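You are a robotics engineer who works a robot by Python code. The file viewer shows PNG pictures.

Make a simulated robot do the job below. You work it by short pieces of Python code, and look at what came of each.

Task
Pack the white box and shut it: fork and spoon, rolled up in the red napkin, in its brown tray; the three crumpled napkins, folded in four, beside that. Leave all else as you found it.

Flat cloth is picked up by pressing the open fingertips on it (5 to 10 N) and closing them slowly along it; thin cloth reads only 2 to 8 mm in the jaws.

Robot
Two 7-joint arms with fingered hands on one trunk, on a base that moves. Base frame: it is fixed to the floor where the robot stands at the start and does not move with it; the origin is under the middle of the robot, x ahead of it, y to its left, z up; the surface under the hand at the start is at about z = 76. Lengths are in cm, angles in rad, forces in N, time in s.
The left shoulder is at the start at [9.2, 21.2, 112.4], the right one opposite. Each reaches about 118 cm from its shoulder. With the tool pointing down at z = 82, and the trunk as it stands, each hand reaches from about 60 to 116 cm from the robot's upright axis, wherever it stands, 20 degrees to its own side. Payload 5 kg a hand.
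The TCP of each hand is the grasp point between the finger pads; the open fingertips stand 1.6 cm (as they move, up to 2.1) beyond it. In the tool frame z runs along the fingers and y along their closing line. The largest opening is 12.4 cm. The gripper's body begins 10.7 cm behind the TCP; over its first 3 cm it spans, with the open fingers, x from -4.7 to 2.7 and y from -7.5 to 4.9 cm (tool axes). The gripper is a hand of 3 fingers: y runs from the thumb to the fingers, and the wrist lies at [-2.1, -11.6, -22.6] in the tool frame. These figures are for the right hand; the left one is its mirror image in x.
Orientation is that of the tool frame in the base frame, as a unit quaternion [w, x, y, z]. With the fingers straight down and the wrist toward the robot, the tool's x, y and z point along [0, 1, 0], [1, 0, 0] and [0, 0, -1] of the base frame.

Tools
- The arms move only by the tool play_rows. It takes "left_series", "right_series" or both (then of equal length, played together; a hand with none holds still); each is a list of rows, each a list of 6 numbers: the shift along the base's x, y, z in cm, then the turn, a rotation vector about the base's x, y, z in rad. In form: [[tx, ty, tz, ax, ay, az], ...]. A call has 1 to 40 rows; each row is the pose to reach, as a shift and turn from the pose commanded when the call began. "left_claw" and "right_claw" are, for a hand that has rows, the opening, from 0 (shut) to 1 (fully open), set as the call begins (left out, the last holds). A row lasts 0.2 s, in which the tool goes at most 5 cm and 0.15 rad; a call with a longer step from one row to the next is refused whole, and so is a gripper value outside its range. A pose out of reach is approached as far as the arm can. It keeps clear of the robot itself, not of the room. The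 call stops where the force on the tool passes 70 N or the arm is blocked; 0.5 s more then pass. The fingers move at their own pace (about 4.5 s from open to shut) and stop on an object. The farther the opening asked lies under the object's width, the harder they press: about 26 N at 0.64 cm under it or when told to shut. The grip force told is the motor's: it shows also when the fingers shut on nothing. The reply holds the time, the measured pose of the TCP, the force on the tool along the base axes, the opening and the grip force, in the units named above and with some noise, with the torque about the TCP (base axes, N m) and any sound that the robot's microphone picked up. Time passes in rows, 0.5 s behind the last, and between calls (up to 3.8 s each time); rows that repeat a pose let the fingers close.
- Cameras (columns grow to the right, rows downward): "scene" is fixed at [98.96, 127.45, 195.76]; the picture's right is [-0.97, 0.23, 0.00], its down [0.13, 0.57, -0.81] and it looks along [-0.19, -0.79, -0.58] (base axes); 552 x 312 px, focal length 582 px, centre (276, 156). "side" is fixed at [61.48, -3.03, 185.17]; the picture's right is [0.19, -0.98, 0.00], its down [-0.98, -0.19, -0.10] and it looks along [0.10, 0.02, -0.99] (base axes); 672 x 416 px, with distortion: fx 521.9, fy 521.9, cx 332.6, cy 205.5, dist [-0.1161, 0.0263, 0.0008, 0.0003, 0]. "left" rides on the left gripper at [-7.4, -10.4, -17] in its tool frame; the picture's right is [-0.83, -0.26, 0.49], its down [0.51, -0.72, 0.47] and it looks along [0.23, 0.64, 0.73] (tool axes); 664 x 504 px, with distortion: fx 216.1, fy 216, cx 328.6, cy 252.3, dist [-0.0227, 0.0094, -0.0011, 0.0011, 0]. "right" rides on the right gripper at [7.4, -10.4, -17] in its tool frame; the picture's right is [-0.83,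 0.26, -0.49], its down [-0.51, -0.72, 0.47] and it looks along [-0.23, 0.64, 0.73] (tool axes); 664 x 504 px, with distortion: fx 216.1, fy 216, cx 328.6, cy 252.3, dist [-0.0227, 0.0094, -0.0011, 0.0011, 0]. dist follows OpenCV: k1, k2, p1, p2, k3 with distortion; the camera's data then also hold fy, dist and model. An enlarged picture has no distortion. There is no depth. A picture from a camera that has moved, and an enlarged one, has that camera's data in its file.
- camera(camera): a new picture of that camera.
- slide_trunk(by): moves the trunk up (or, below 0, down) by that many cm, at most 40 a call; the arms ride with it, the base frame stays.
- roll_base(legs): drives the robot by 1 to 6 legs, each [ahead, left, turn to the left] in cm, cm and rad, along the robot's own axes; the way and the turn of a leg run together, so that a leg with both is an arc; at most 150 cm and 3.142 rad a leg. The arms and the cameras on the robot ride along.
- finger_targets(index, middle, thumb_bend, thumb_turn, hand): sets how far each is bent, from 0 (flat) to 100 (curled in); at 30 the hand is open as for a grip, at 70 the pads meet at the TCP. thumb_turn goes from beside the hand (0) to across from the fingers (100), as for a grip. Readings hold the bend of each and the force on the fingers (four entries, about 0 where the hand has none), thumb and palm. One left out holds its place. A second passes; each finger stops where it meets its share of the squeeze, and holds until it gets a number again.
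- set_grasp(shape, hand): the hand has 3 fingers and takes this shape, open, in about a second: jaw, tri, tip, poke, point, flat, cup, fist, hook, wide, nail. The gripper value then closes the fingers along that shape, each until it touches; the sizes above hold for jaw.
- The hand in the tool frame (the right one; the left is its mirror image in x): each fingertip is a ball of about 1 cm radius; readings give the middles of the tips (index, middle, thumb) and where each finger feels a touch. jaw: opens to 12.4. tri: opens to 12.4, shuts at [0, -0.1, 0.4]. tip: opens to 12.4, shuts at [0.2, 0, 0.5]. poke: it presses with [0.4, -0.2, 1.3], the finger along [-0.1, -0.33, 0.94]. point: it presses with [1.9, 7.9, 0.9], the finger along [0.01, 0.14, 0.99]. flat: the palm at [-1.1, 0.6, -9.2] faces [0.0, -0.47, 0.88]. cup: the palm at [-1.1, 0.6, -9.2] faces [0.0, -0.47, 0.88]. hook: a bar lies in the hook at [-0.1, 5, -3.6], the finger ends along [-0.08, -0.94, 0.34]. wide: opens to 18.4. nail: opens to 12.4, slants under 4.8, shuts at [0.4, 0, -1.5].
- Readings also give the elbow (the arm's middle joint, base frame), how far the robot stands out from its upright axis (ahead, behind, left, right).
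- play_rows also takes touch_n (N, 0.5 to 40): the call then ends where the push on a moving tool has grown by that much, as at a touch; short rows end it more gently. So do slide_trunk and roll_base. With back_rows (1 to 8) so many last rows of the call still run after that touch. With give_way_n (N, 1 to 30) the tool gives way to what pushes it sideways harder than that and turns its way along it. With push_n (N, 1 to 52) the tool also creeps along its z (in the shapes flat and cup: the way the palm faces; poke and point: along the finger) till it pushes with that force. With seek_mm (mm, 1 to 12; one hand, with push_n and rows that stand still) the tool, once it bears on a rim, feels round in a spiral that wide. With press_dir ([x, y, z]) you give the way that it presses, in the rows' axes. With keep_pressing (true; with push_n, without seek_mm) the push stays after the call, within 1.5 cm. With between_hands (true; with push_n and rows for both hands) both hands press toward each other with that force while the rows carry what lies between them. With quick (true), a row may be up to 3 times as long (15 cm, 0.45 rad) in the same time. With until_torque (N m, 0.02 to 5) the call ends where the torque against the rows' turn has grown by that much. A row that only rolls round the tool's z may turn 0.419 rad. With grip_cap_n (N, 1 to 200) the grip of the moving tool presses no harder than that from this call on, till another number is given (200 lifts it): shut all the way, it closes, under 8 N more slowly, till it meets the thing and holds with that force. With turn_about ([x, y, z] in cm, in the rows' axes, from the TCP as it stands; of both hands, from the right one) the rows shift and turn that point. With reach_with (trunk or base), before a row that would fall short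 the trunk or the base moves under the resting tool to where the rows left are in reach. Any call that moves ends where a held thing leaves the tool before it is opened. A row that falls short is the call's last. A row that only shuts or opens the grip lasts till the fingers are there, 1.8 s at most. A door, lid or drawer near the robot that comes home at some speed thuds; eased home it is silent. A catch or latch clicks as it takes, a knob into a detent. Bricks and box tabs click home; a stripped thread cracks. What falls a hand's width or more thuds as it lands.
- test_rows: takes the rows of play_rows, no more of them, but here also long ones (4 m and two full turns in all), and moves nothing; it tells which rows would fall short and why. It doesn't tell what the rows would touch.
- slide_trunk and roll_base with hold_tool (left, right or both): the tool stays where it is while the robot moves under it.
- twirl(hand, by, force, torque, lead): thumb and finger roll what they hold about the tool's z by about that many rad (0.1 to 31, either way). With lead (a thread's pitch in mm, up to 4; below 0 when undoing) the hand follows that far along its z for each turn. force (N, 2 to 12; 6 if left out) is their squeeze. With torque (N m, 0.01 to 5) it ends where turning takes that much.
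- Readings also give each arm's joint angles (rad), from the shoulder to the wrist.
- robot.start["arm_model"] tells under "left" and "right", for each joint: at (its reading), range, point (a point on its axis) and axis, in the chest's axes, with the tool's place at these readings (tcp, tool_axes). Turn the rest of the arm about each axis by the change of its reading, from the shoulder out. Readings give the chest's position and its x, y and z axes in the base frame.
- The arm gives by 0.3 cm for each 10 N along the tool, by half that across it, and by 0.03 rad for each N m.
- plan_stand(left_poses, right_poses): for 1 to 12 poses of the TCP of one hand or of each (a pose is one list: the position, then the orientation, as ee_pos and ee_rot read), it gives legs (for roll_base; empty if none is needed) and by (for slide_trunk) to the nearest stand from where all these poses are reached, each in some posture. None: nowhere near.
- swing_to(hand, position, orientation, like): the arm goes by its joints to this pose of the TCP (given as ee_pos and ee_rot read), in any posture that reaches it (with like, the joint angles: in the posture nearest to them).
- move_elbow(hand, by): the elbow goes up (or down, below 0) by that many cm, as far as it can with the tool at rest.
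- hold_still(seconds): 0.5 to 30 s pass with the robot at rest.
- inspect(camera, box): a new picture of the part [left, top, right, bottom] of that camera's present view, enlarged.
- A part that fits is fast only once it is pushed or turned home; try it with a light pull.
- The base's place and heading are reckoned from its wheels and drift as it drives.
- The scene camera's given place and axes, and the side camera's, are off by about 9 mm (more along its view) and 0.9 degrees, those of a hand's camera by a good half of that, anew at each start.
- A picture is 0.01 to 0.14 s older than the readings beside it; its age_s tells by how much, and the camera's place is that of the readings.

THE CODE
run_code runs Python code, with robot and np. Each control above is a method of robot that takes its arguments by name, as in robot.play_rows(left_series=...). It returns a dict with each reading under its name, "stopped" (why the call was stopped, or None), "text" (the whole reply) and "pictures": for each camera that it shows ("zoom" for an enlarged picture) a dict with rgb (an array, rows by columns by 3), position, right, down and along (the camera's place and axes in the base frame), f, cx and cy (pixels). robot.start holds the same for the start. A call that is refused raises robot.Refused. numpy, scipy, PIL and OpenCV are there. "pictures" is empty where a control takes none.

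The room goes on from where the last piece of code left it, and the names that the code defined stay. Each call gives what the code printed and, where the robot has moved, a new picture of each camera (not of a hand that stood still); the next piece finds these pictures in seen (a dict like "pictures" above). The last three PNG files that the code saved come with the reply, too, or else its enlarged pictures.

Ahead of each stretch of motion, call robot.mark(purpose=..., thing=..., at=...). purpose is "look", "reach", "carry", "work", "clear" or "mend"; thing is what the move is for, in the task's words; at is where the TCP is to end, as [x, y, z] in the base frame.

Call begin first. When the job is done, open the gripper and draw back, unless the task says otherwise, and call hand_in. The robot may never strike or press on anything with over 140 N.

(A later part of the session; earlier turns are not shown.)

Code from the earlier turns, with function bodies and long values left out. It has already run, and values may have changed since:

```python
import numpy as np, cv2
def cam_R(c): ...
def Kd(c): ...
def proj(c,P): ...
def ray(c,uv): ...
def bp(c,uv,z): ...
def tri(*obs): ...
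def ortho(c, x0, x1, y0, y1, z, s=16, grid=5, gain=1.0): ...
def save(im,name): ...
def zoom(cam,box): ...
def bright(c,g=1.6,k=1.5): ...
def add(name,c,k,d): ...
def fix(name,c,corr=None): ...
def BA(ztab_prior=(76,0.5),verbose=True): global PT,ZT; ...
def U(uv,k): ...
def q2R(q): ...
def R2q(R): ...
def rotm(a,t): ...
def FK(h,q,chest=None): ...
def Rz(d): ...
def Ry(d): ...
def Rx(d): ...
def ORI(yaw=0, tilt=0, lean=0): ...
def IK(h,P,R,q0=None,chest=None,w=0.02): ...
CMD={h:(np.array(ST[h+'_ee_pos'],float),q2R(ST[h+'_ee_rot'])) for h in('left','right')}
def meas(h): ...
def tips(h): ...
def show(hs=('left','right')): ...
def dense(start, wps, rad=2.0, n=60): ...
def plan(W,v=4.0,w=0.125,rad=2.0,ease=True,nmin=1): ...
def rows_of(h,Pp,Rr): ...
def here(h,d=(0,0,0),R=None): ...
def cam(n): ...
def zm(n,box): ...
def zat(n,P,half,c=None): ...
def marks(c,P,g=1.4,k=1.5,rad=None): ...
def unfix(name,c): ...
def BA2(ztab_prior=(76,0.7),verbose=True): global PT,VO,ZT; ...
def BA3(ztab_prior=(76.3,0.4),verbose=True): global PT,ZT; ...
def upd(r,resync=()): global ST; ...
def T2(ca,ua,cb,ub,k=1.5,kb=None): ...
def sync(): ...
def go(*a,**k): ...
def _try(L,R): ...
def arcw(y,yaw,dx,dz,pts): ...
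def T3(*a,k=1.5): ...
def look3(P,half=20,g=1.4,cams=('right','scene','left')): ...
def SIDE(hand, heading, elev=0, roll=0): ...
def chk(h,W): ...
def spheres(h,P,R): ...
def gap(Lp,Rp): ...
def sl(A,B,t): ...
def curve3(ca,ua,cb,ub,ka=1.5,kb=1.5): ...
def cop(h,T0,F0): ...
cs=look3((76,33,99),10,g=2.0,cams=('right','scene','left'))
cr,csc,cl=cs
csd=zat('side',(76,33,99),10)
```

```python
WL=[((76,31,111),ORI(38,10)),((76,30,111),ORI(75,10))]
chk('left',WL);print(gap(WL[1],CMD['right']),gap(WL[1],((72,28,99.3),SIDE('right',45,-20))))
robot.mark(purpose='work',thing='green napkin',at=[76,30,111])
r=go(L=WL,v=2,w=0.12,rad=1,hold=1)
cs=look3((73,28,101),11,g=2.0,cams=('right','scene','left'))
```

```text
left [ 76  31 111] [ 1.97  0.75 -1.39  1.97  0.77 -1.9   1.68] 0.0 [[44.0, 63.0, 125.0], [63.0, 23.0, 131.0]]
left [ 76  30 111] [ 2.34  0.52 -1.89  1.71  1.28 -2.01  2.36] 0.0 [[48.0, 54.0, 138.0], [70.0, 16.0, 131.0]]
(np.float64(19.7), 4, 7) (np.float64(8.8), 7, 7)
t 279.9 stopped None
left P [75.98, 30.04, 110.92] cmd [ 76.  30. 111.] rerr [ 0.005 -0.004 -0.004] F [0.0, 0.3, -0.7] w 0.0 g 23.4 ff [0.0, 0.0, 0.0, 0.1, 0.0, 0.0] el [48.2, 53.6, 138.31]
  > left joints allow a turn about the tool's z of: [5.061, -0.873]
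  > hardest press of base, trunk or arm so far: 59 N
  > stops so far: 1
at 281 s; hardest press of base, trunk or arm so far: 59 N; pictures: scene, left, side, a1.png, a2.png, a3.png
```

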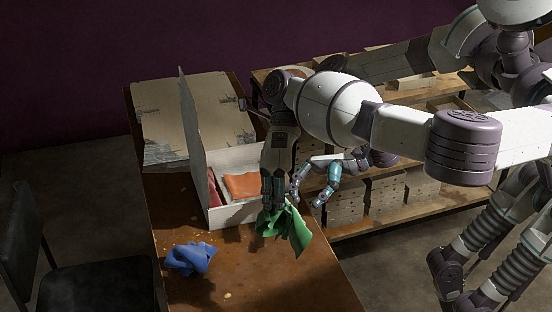

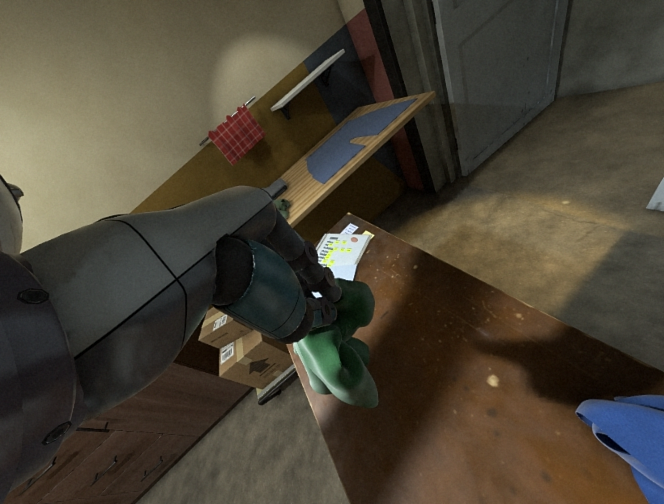

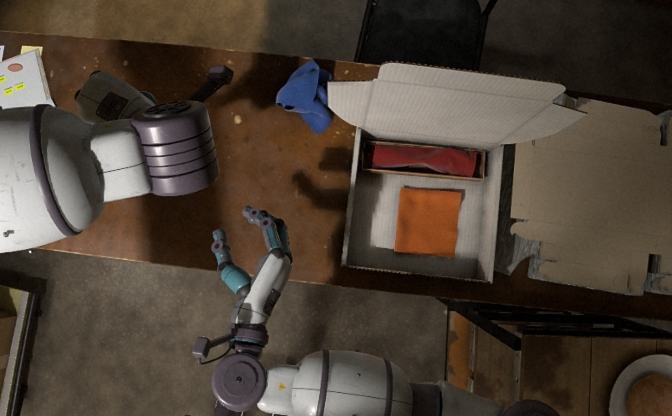

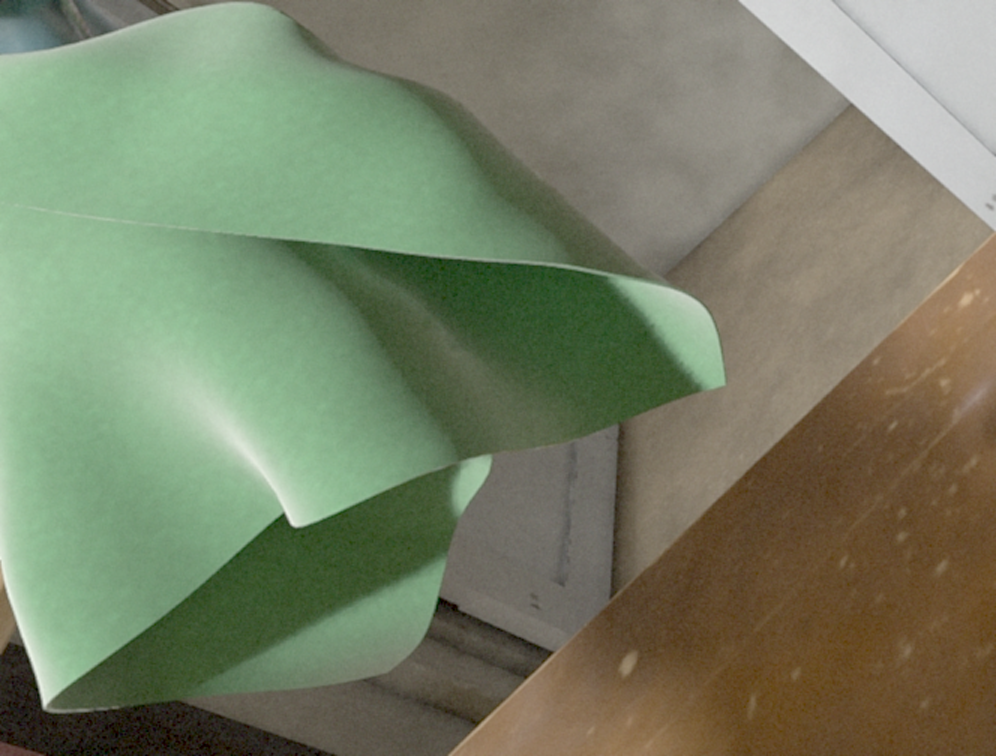

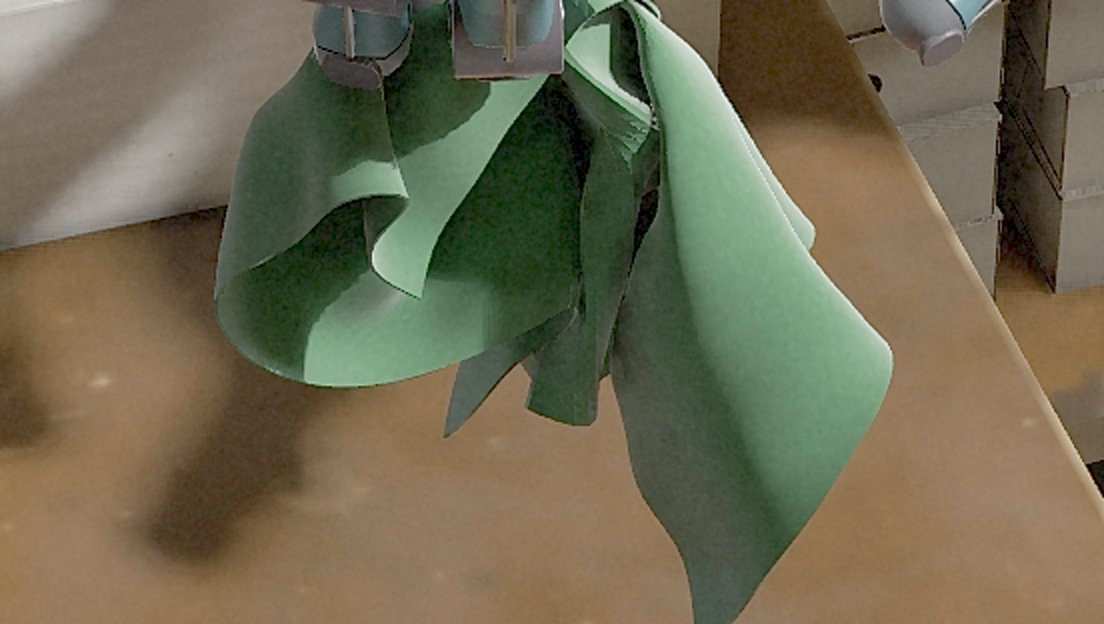

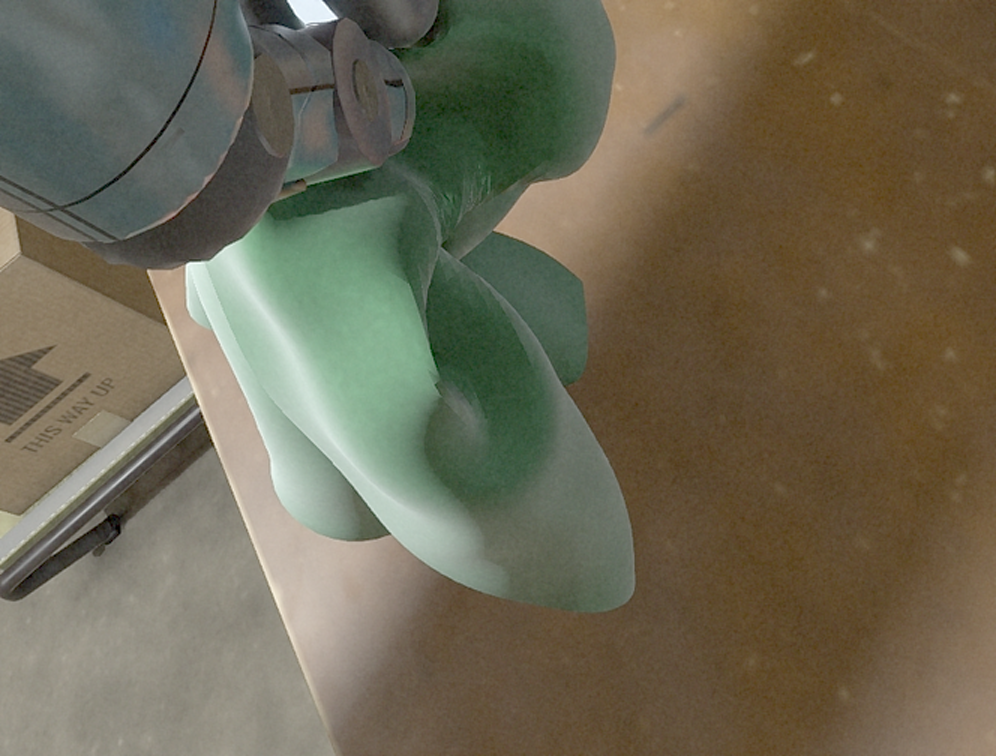

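```python
cr,csc,cl=cs
print('G2',tri((cr,U((725,386),1.5)),(csc,U((445,437),2))))
print('G2?',tri((cr,U((725,386),1.5)),(cl,U((634,590),1.5))))
print('edge up');E=curve3(cr,[(725,386),(718,330),(700,298),(650,280),(560,266),(430,255),(300,240)],cl,[(634,540),(634,590),(600,612),(520,603),(440,575),(380,520),(330,450),(270,380),(220,300)])
print('edge low');E=curve3(cr,[(725,386),(650,412),(570,440),(460,462),(380,490),(300,525)],csc,[(445,437),(490,395),(523,362),(560,340)],kb=2)
print('edge up s');E=curve3(cr,[(725,386),(718,330),(700,298),(650,280)],csc,[(445,437),(452,400),(460,365),(470,330)],kb=2)
print('S fold',tri((cr,U((298,525),1.5)),(csc,U((814,245),2))),tri((cr,U((48,710),1.5)),(csc,U((891,355),2))))
c=zat('scene',(75,28,98),12);save(bright(c,2,2),'b1.png');cs4=c
```

```text
G2 (array([74.78, 26.07, 96.22]), [array([ 0.4, -4.1]), array([2.8, 2.6])])
G2? (array([72.28, 24.65, 97.43]), [array([ 7.6, -4.6]), array([-7.2, -7.2])])
edge up
(725, 386) [71.36 24.47 98.01] [585. 610.] 0.1
(718, 330) [72.42 23.99 98.67] [623. 597.] 0.1
(700, 298) [72.64 23.72 99.5 ] [623. 597.] 0.1
(650, 280) [ 71.94  23.71 100.95] [566. 608.] 0.1
(560, 266) [ 71.2   24.21 102.81] [481. 589.] 0.2
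(430, 255) [ 70.79  25.24 104.83] [388. 527.] 0.2
(300, 240) [ 70.95  26.4  106.56] [321. 440.] 0.1
edge low
(725, 386) [72.31 24.95 97.48] [555. 343.] 0.1
(650, 412) [72.33 26.21 98.47] [560. 340.] 7.9
(570, 440) [72.45 27.53 99.44] [560. 340.] 17.0
(460, 462) [ 72.72  29.18 100.83] [560. 340.] 24.0
(380, 490) [ 72.8   30.37 101.72] [560. 340.] 33.5
(300, 525) [ 72.82  31.51 102.51] [560. 340.] 45.7
edge up s
(725, 386) [74.78 26.07 96.22] [445. 437.] 4.1
(718, 330) [74.15 24.8  97.79] [467. 340.] 0.1
(700, 298) [74.32 24.79 98.43] [470. 330.] 9.2
(650, 280) [74.64 25.48 99.37] [470. 330.] 15.6
S fold (array([ 68.25,  29.34, 103.34]), [array([-0.4,  2.1]), array([-0.9, -0.9])]) (array([ 67.75,  33.6 , 104.05]), [array([ 2.6, -6.3]), array([3.2, 1.8])])
at 281 s; hardest press of base, trunk or arm so far: 59 N; pictures: b1.png
```

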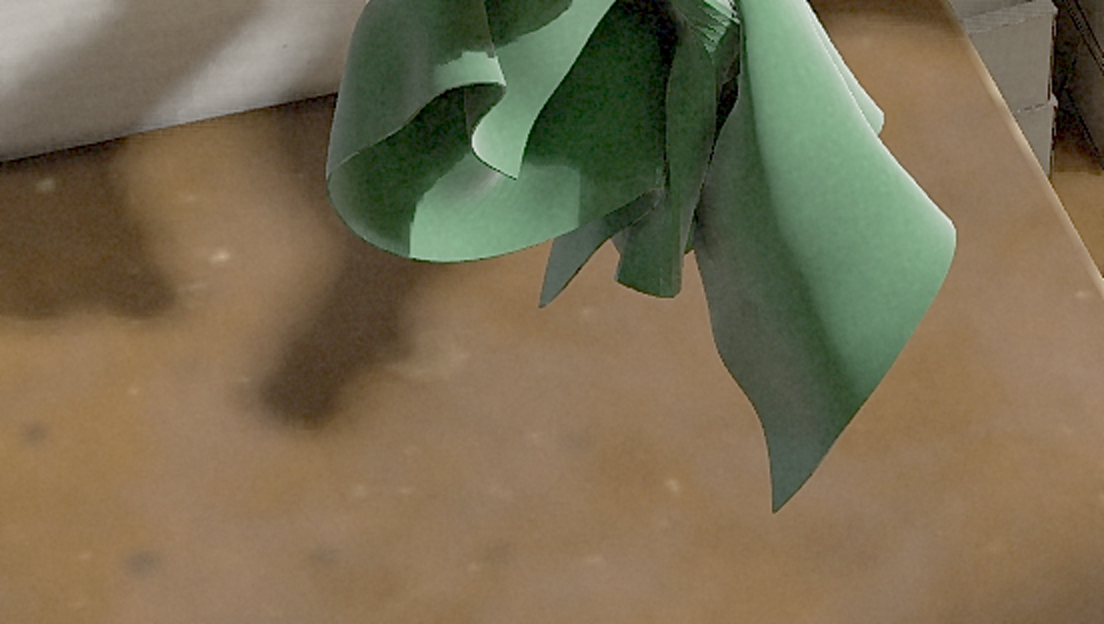

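```python
print('low');E1=curve3(csc,[(445,437),(468,417),(490,395),(523,362),(560,335)],cr,[(725,386),(650,412),(570,440),(460,462),(380,490),(300,525)],ka=2)
print('up');E2=curve3(csc,[(445,437),(452,400),(460,365)],cr,[(725,386),(718,330),(700,298),(650,280),(560,266)],ka=2)
G=np.array([74.78,26.07,96.22])
save(marks(cl,[G,(72.3,24.3,99)],2,1.5),'b1.png')
csd=zat('side',(73,27,99),10);save(marks(csd,[G,(72.3,24.3,99)],2,1.5),'b2.png')
save(marks(cr,[G+np.array(d) for d in [(0,0,0),(0,0,1),(0,0,2),(0,0,3),(0,1,0),(0,2,0)]],2,1.5),'b3.png')
```

```text
low
(445, 437) [74.78 26.07 96.22] [725. 386.] 3.8
(468, 417) [74.26 25.83 96.48] [725. 386.] 3.1
(490, 395) [73.74 25.58 96.77] [725. 386.] 2.8
(523, 362) [72.97 25.19 97.19] [725. 386.] 2.5
(560, 335) [72.17 24.86 97.57] [725. 386.] 0.5
up
(445, 437) [74.88 26.01 96.34] [723. 373.] 0.1
(452, 400) [74.63 25.55 96.9 ] [721. 357.] 0.1
(460, 365) [74.36 25.11 97.42] [719. 341.] 0.2
at 281 s; hardest press of base, trunk or arm so far: 59 N; pictures: b1.png, b2.png, b3.png
```

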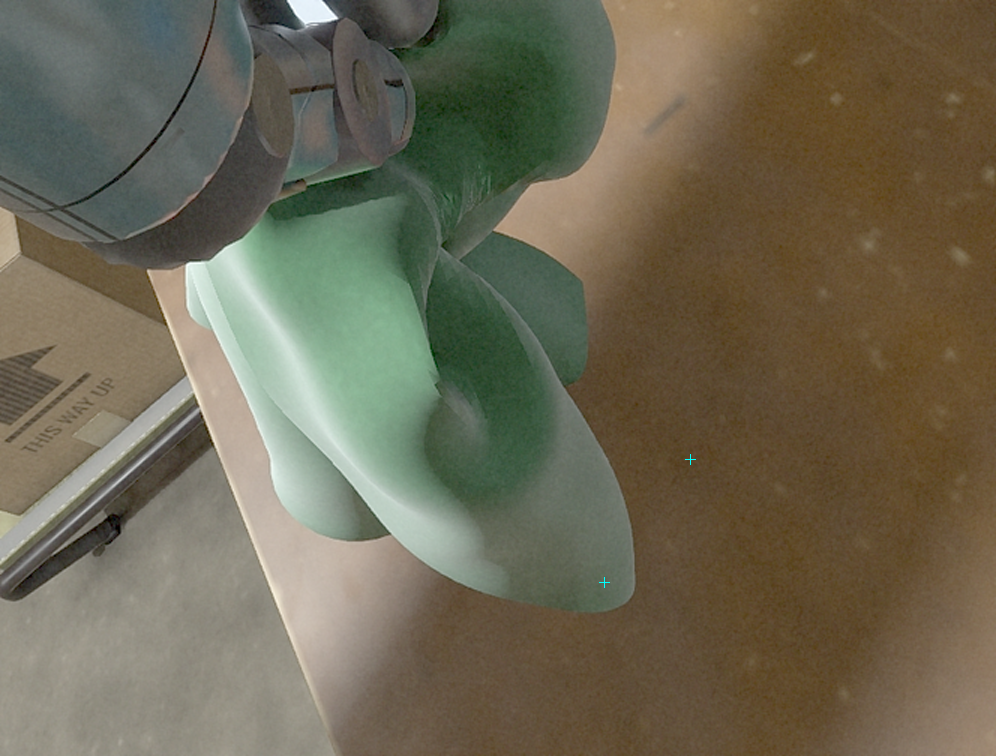

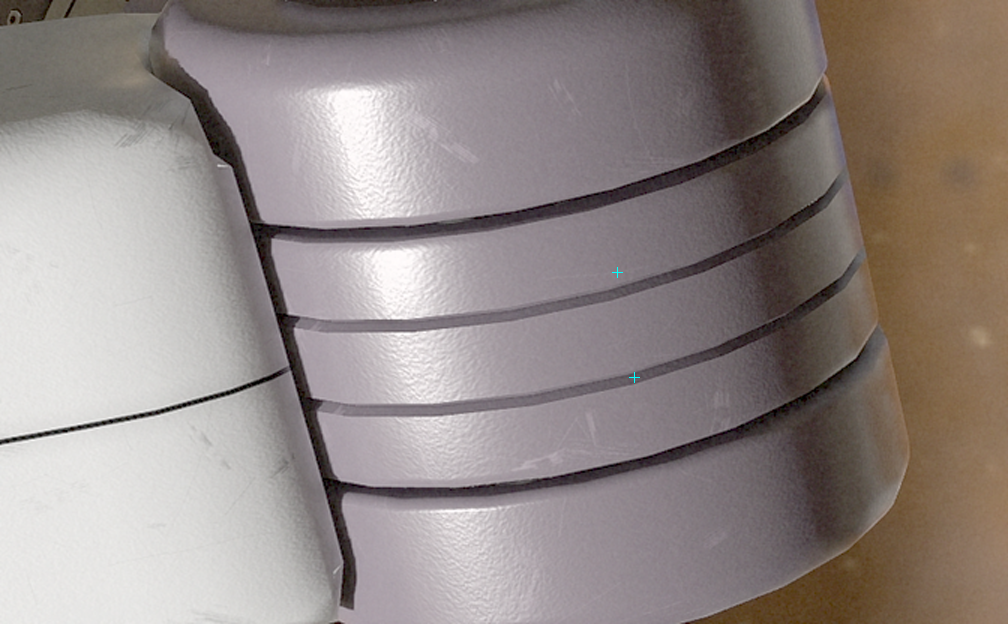

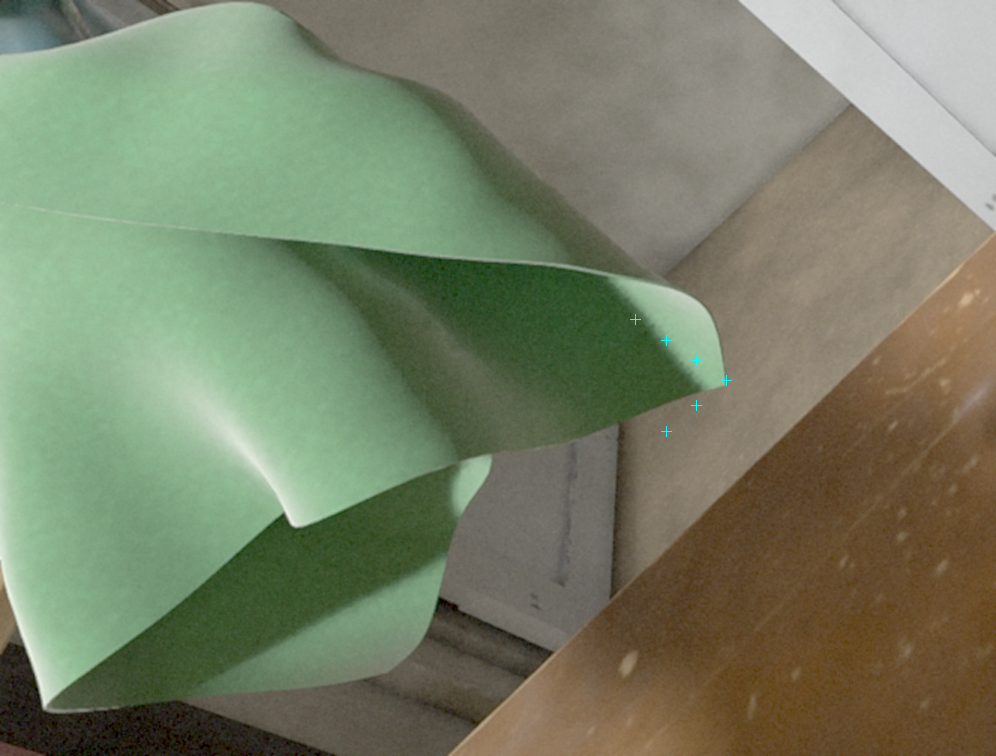

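```python
cr_old=cr
Rr=SIDE('right',75,0,0)
W=[((67.5,15,99),SIDE('right',60,-12)),((70.6,18.5,99.6),Rr)]
chk('right',W+[((72.2,25.3,99.7),Rr)]);print(gap(CMD['left'],((72.2,25.3,99.7),Rr)))
robot.mark(purpose='reach',thing='green napkin corner',at=[72.2,25.3,99.7])
r=go(R=W,v=2,w=0.12,rad=2)
cs=look3((72,26,100),8,g=2.0,cams=('right','scene','left'))
```

```text
right [67.5 15.  99. ] [ 1.37  0.81 -1.46  2.22 -0.39 -1.01  2.93] 0.0 [[35.0, -42.0, 105.0], [46.0, 1.0, 102.0]]
right [70.6 18.5 99.6] [ 1.12  0.73 -1.13  2.01 -0.54 -0.45  3.  ] 0.0 [[32.0, -39.0, 97.0], [54.0, -0.0, 97.0]]
right [72.2 25.3 99.7] [ 1.18  0.59 -1.19  1.93 -0.51 -0.52  2.95] 0.0 [[36.0, -33.0, 96.0], [55.0, 7.0, 98.0]]
(np.float64(9.2), 7, 7)
t 282.5 stopped None
right P [70.7, 18.46, 99.61] cmd [70.6 18.5 99.6] rerr [-0.004  0.001  0.001] F [0.5, 0.2, -0.3] w 3.71 g 0.1 ff [0.0, 0.1, 0.0, 0.1, 0.1, 0.0] el [30.01, -37.71, 95.0]
  > right joints allow a turn about the tool's z of: [3.142, -6.283]
  > hardest press of base, trunk or arm so far: 59 N
  > stops so far: 1
at 283 s; hardest press of base, trunk or arm so far: 59 N; pictures: scene, right, side, a1.png, a2.png, a3.png
```

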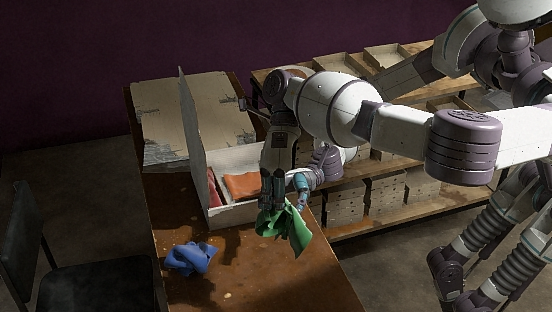

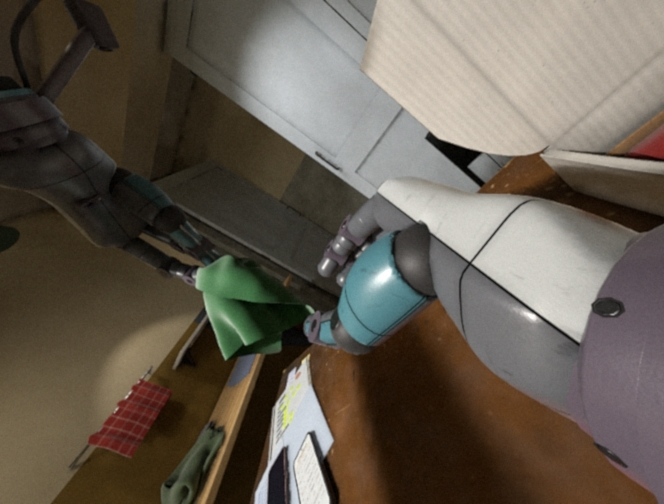

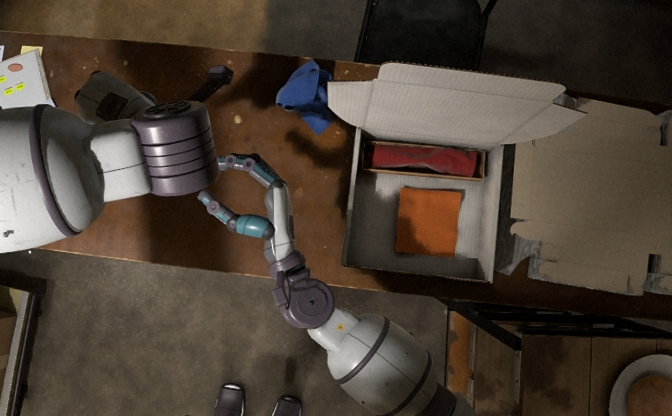

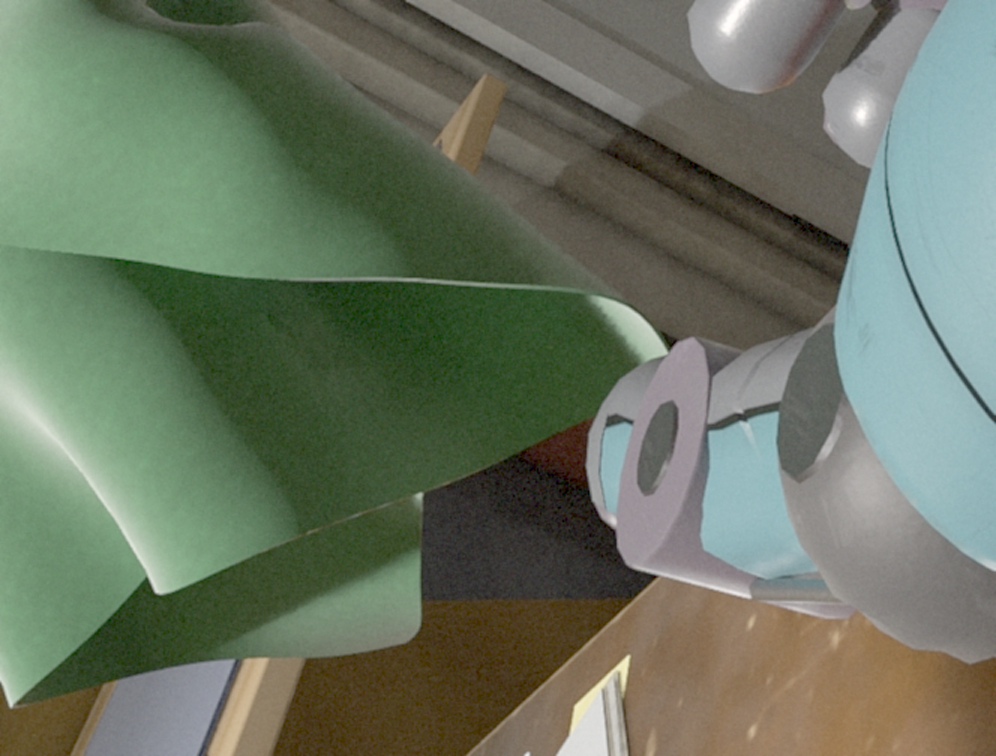

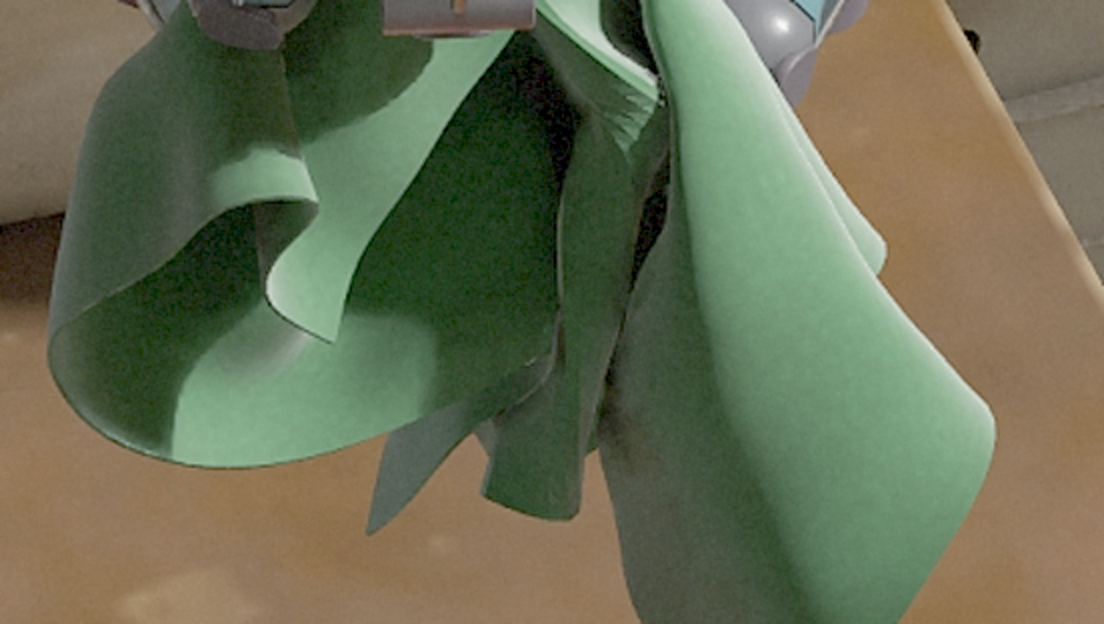

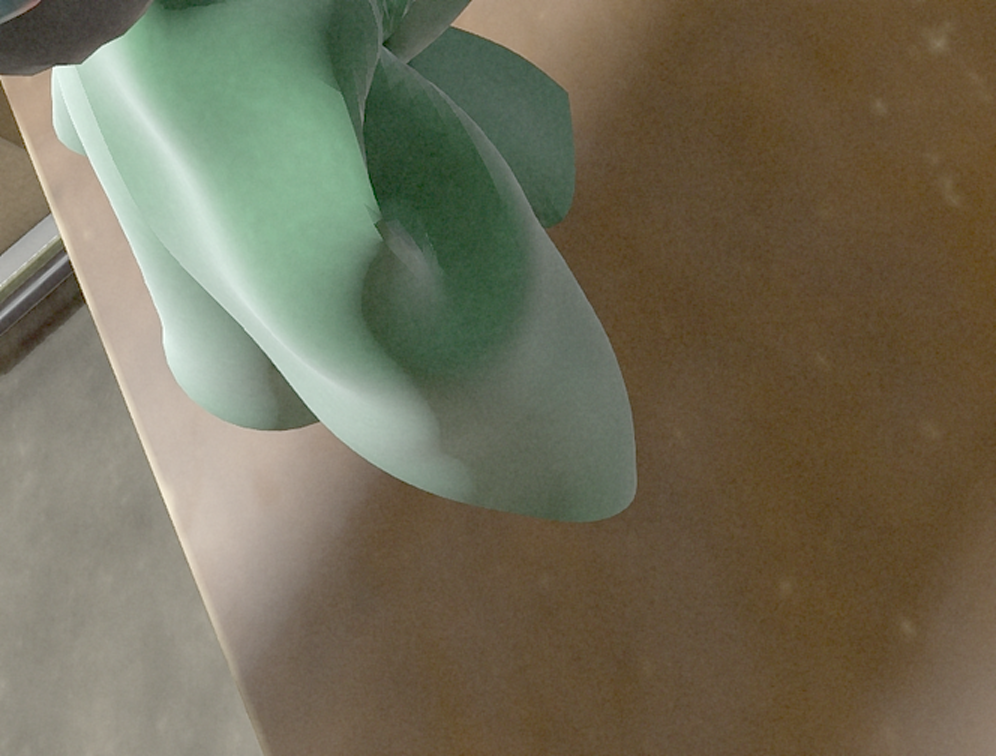

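```python
cr,csc,cl=cs
print('S fold',T3((cr_old,(298,525)),(cr,(160,594))),T3((cr_old,(48,710)),(cr,(13,707))))
print('up');E1=curve3(cr,[(665,350),(640,312),(595,292),(500,285),(400,280),(250,276),(100,255)],cr_old,[(725,386),(718,330),(700,298),(650,280),(560,266),(430,255),(300,240),(0,205)])
print('low');E2=curve3(cr,[(590,420),(520,455),(420,493),(300,535)],cr_old,[(725,386),(650,412),(570,440),(460,462),(380,490),(300,525)])
print('up l');E1=curve3(cr,[(665,350),(640,312),(595,292),(500,285),(400,280),(250,276)],cl,[(636,440),(636,490),(620,515),(580,521),(480,505),(400,478),(330,425),(270,355),(200,275),(120,180)])
print(T3((cr_old,(725,386)),(cr,(672,378))))
```

```text
S fold (array([ 68.4 ,  29.44, 103.22]), [array([2.3, 2.5]), array([-2.5, -3.2])]) (array([ 68.03,  34.09, 103.88]), [array([-0.3, -0.5]), array([0.3, 0.6])])
up
(665, 350) [72.83 24.53 98.05] [720. 349.] 0.2
(640, 312) [72.87 24.04 98.84] [710. 316.] 0.5
(595, 292) [72.54 23.75 99.78] [689. 294.] 0.5
(500, 285) [ 71.82  23.8  101.26] [636. 278.] 0.1
(400, 280) [ 71.38  24.23 102.62] [567. 267.] 0.1
(250, 276) [ 70.9   25.11 104.53] [450. 257.] 0.2
(100, 255) [ 70.97  26.38 106.51] [303. 240.] 0.1
low
(590, 420) [72.66 26.8  98.16] [643. 415.] 0.2
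(520, 455) [71.44 26.8  99.18] [605. 428.] 0.2
(420, 493) [ 70.28  27.16 100.46] [538. 446.] 0.2
(300, 535) [ 68.87  27.24 101.95] [462. 462.] 0.2
up l
(665, 350) [72.9  24.6  98.02] [636. 452.] 0.1
(640, 312) [72.71 23.86 98.91] [632. 496.] 0.1
(595, 292) [72.41 23.59 99.83] [604. 517.] 0.2
(500, 285) [ 71.82  23.8  101.26] [528. 513.] 0.1
(400, 280) [ 71.32  24.14 102.64] [449. 495.] 0.1
(250, 276) [ 70.85  25.05 104.54] [332. 427.] 0.2
(array([72.82, 25.16, 97.39]), [array([-3. , -3.8]), array([4.2, 5.8])])
at 283 s; hardest press of base, trunk or arm so far: 59 N; pictures: none, as the robot has not moved
```

```python
Rr=SIDE('right',80,0,0)
r=go(R=[((72.2,21.5,99.4),Rr),((72.7,24.9,99.35),Rr)],v=1.4,rad=1.5)
cs=look3((72,26,100),8,g=2.0,cams=('right','scene','left'));print(tips('right'))
```

```text
t 284.4 stopped None
right P [72.7, 24.91, 99.32] cmd [72.7  24.9  99.35] rerr [-0.002  0.    -0.004] F [0.1, 0.4, -0.5] w 3.71 g 0.0 ff [0.0, 0.0, 0.0, 0.0, 0.0, 0.0] el [32.18, -31.28, 91.71]
  > right joints allow a turn about the tool's z of: [3.142, -6.283]
  > hardest press of base, trunk or arm so far: 59 N
  > stops so far: 1
[[ 75.75386304  24.82896166 100.16961952]
 [ 75.7426194   24.87695421  97.77952113]
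 [ 69.71551558  25.88464629  99.34858971]]
at 285 s; hardest press of base, trunk or arm so far: 59 N; pictures: scene, right, side, a1.png, a2.png, a3.png
```

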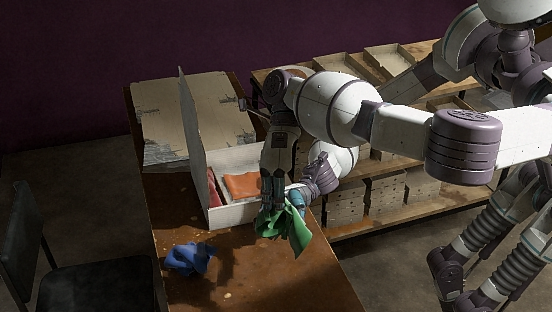

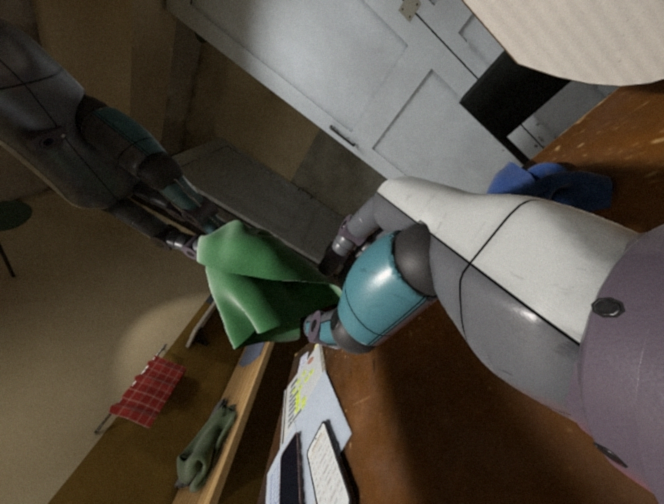

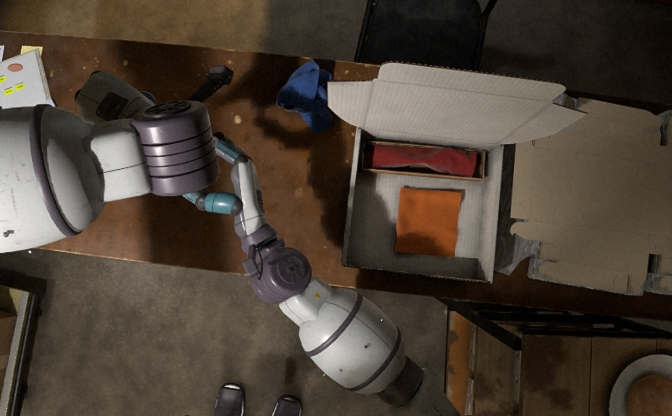

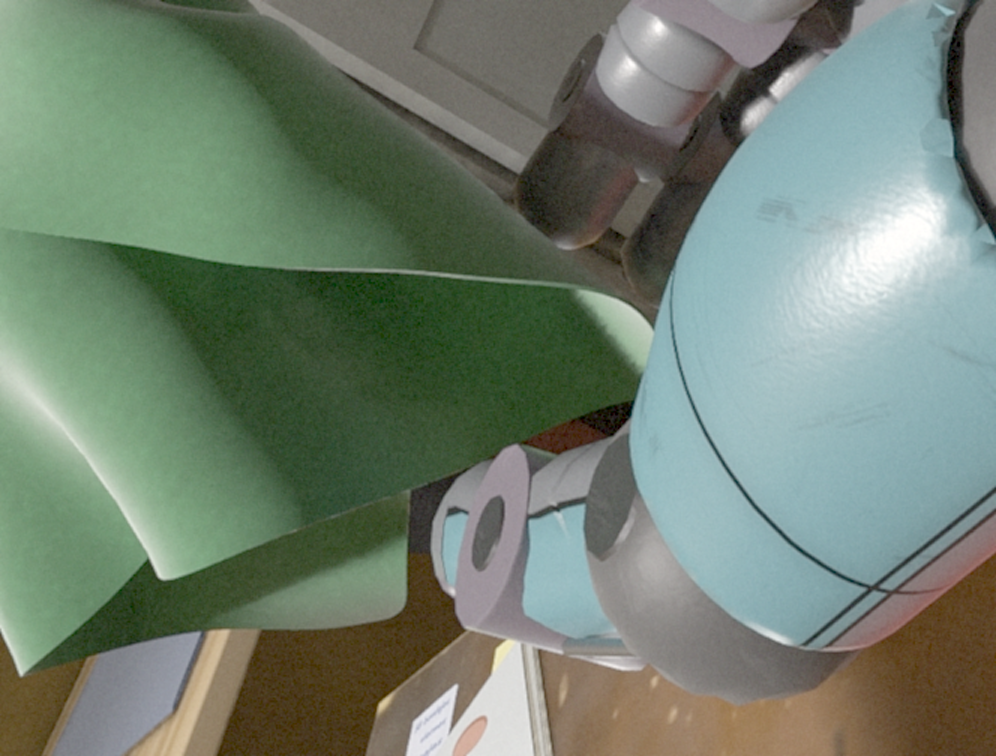

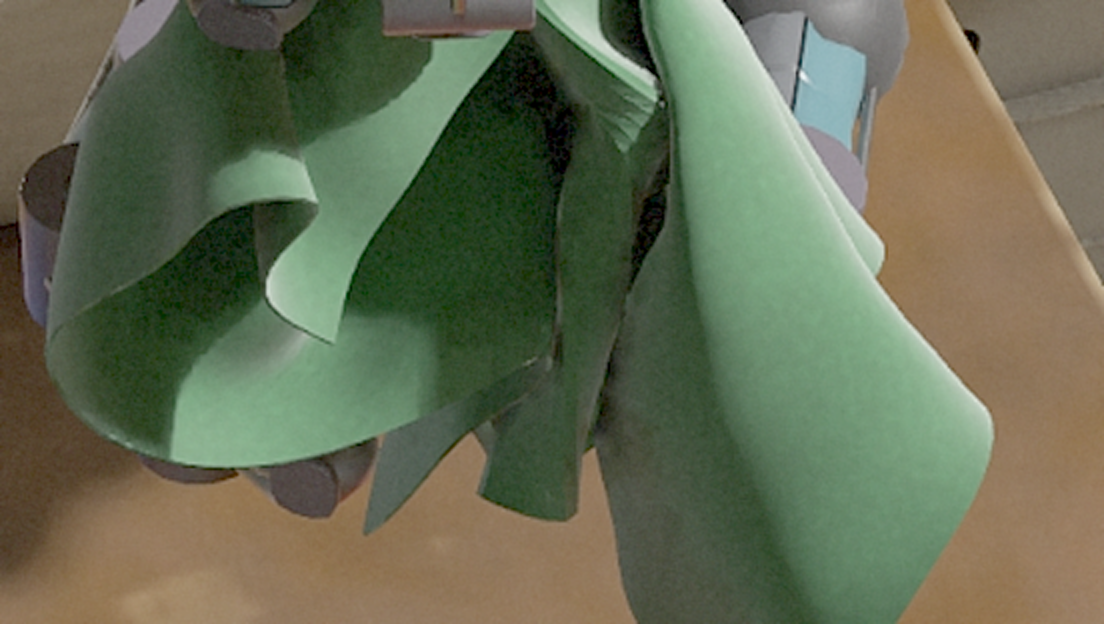

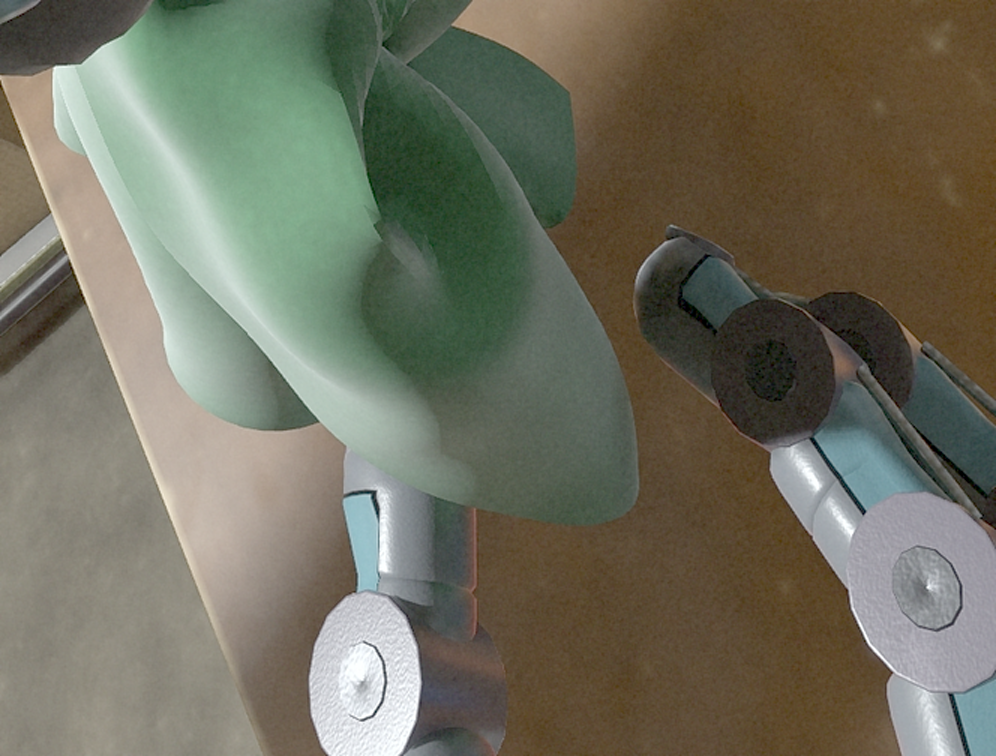

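```python
r=go(R=[here('right',(0.2,-0.1,0))],rc=0,nmin=7,grip_cap_n=22)
cs=look3((72,26,100),8,g=2.0,cams=('right','scene','left'));print(tips('right'))
```

```text
t 288.0 stopped None
right P [72.88, 24.86, 99.31] cmd [72.9  24.8  99.35] rerr [0. 0. 0.] F [0.4, 0.3, 0.0] w 0.0 g 22.3 ff [0.0, 0.1, 0.0, 0.0, 0.1, 0.1] el [32.3, -31.29, 91.79]
  > right joints allow a turn about the tool's z of: [3.142, -6.283]
  > hardest press of base, trunk or arm so far: 59 N
  > stops so far: 1
[[ 73.57526617  25.33612474 100.23892959]
 [ 73.37912703  25.20360132  97.62922329]
 [ 72.26455946  25.44821601  99.19893753]]
at 288 s; hardest press of base, trunk or arm so far: 59 N; pictures: scene, right, side, a1.png, a2.png, a3.png
```

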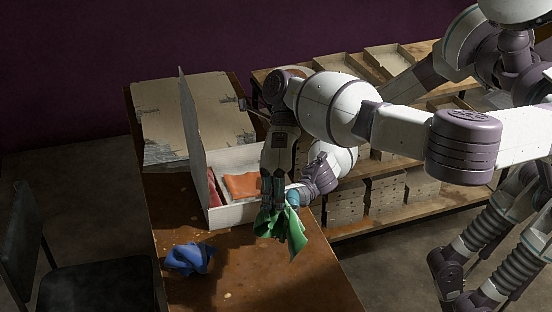

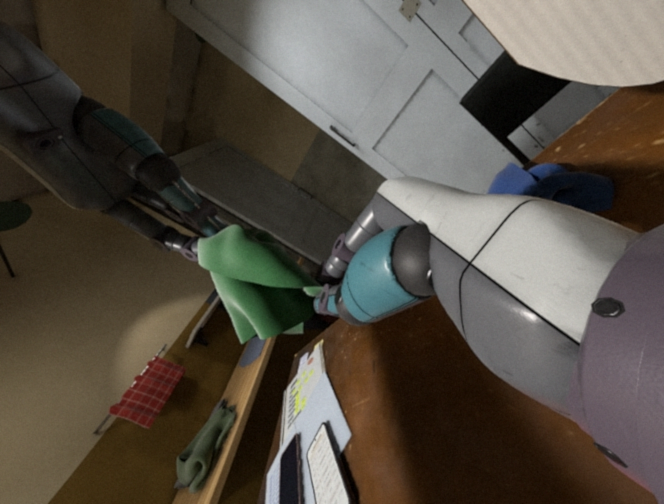

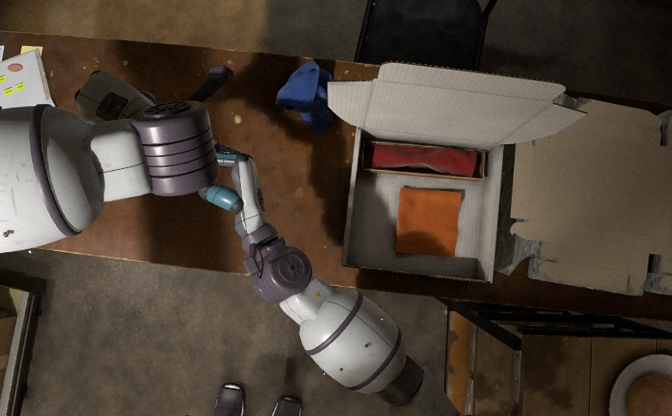

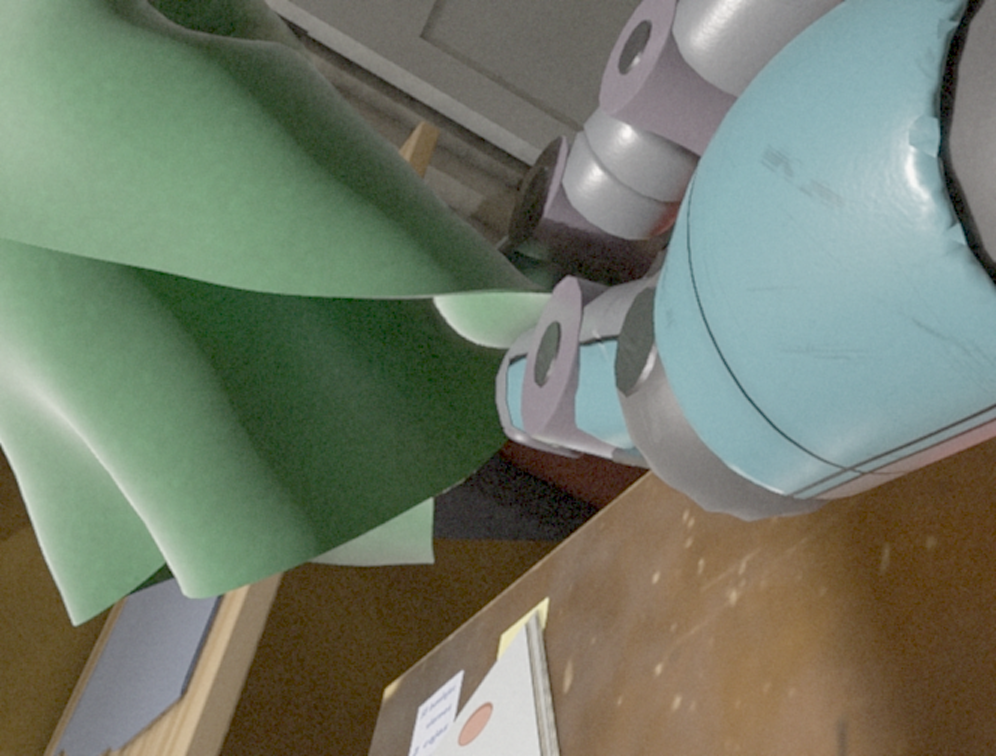

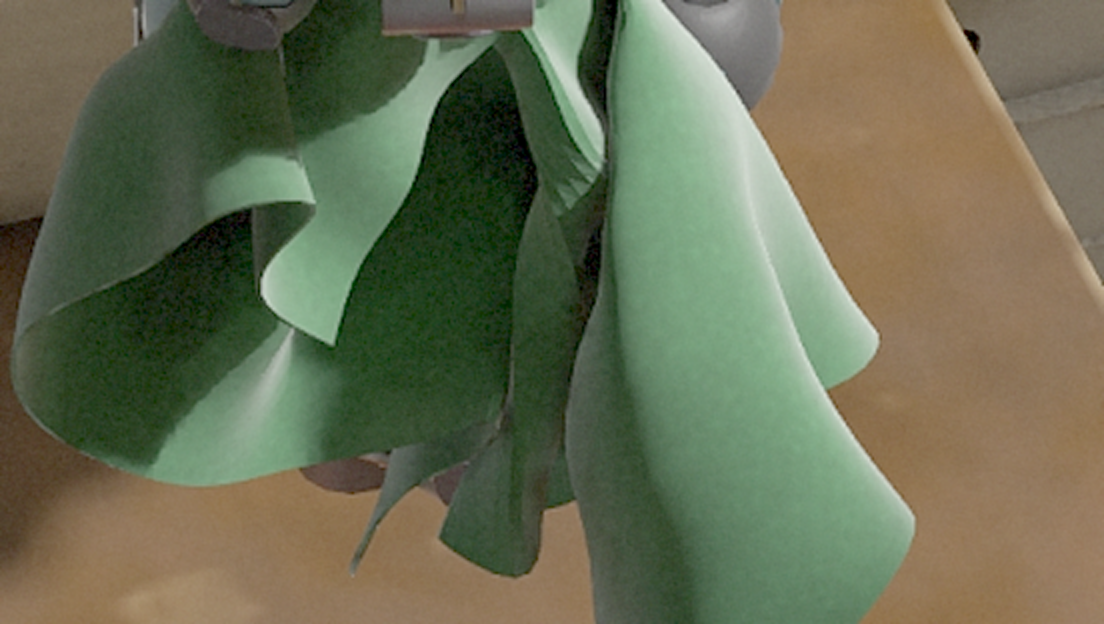

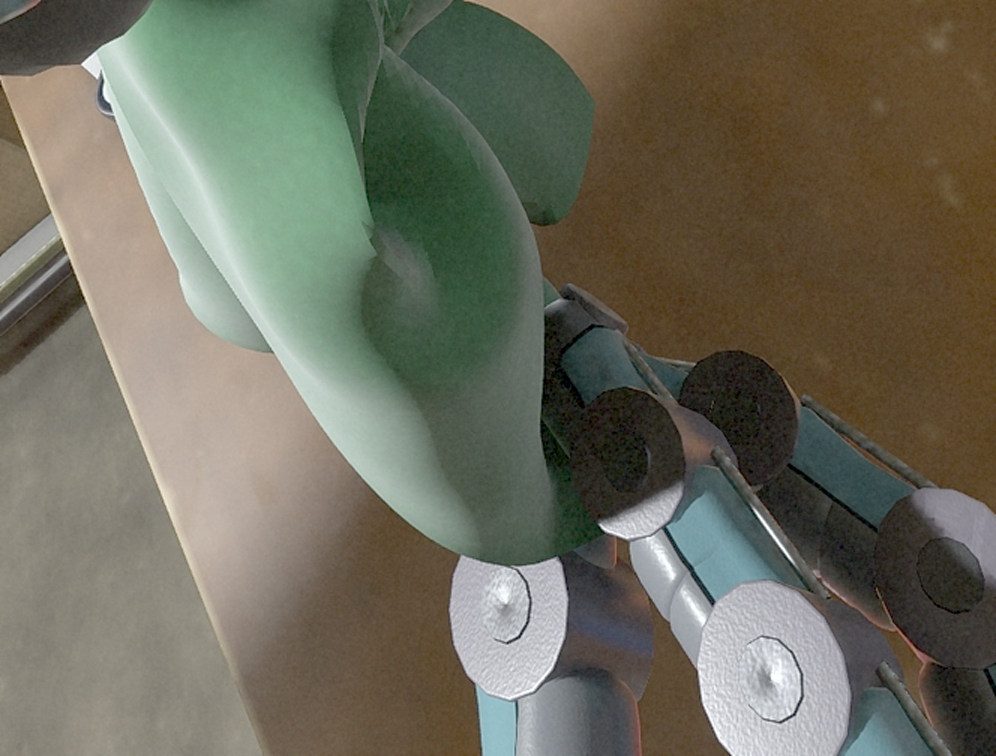

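```python
robot.mark(purpose='work',thing='green napkin',at=[74,20,106])
r=go(L=[here('left',(0,0.5,0.5))],lc=3.6,nmin=5,quiet=True)
RLs=SIDE('left',-30,-25,0);RR0=CMD['right'][1];RR1=ORI(20,10)
WL=[((74,36,112),ORI(40,12)),((69,40,108),ORI(5,20)),((64,39,102),sl(ORI(-10,15),RLs,.55)),((62,37,96),RLs)]
WR=[((73,22,100.5),sl(RR0,RR1,.2)),((73.3,20,102.5),sl(RR0,RR1,.5)),((73.7,19,104.5),sl(RR0,RR1,.8)),((74,19,106),RR1)]
print([gap(a,b)[0] for a,b in zip(WL,WR)])
r=go(L=WL,R=WR,lc=4.0,v=2.0,w=0.12,rad=3,hold=2)
cs=look3((73,21,92),20,g=2.0,cams=('right','scene','left'))
```

```text
[np.float64(14.7), np.float64(14.9), np.float64(16.3), np.float64(16.0)]
t 296.1 stopped None
left P [62.05, 37.03, 95.95] cmd [62. 37. 96.] rerr [-0.002  0.006 -0.002] F [-0.9, -0.8, 0.5] w 3.97 g 0.1 ff [0.1, 0.0, 0.0, 0.0, 0.1, 0.1] el [21.0, 77.29, 114.49]
right P [74.06, 18.95, 106.0] cmd [ 74.  19. 106.] rerr [-0.002  0.002 -0.004] F [0.1, 0.2, -0.6] w 0.0 g 22.4 ff [0.0, 0.0, 0.0, 0.1, 0.0, 0.0] el [48.42, -28.51, 140.3]
  > left joints allow a turn about the tool's z of: [2.618, -1.571]
  > right joints allow a turn about the tool's z of: [1.92, -0.524]
  > hardest press of base, trunk or arm so far: 59 N
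  > stops so far: 1
at 297 s; hardest press of base, trunk or arm so far: 59 N; pictures: scene, right, left, side, a1.png, a2.png, a3.png
```

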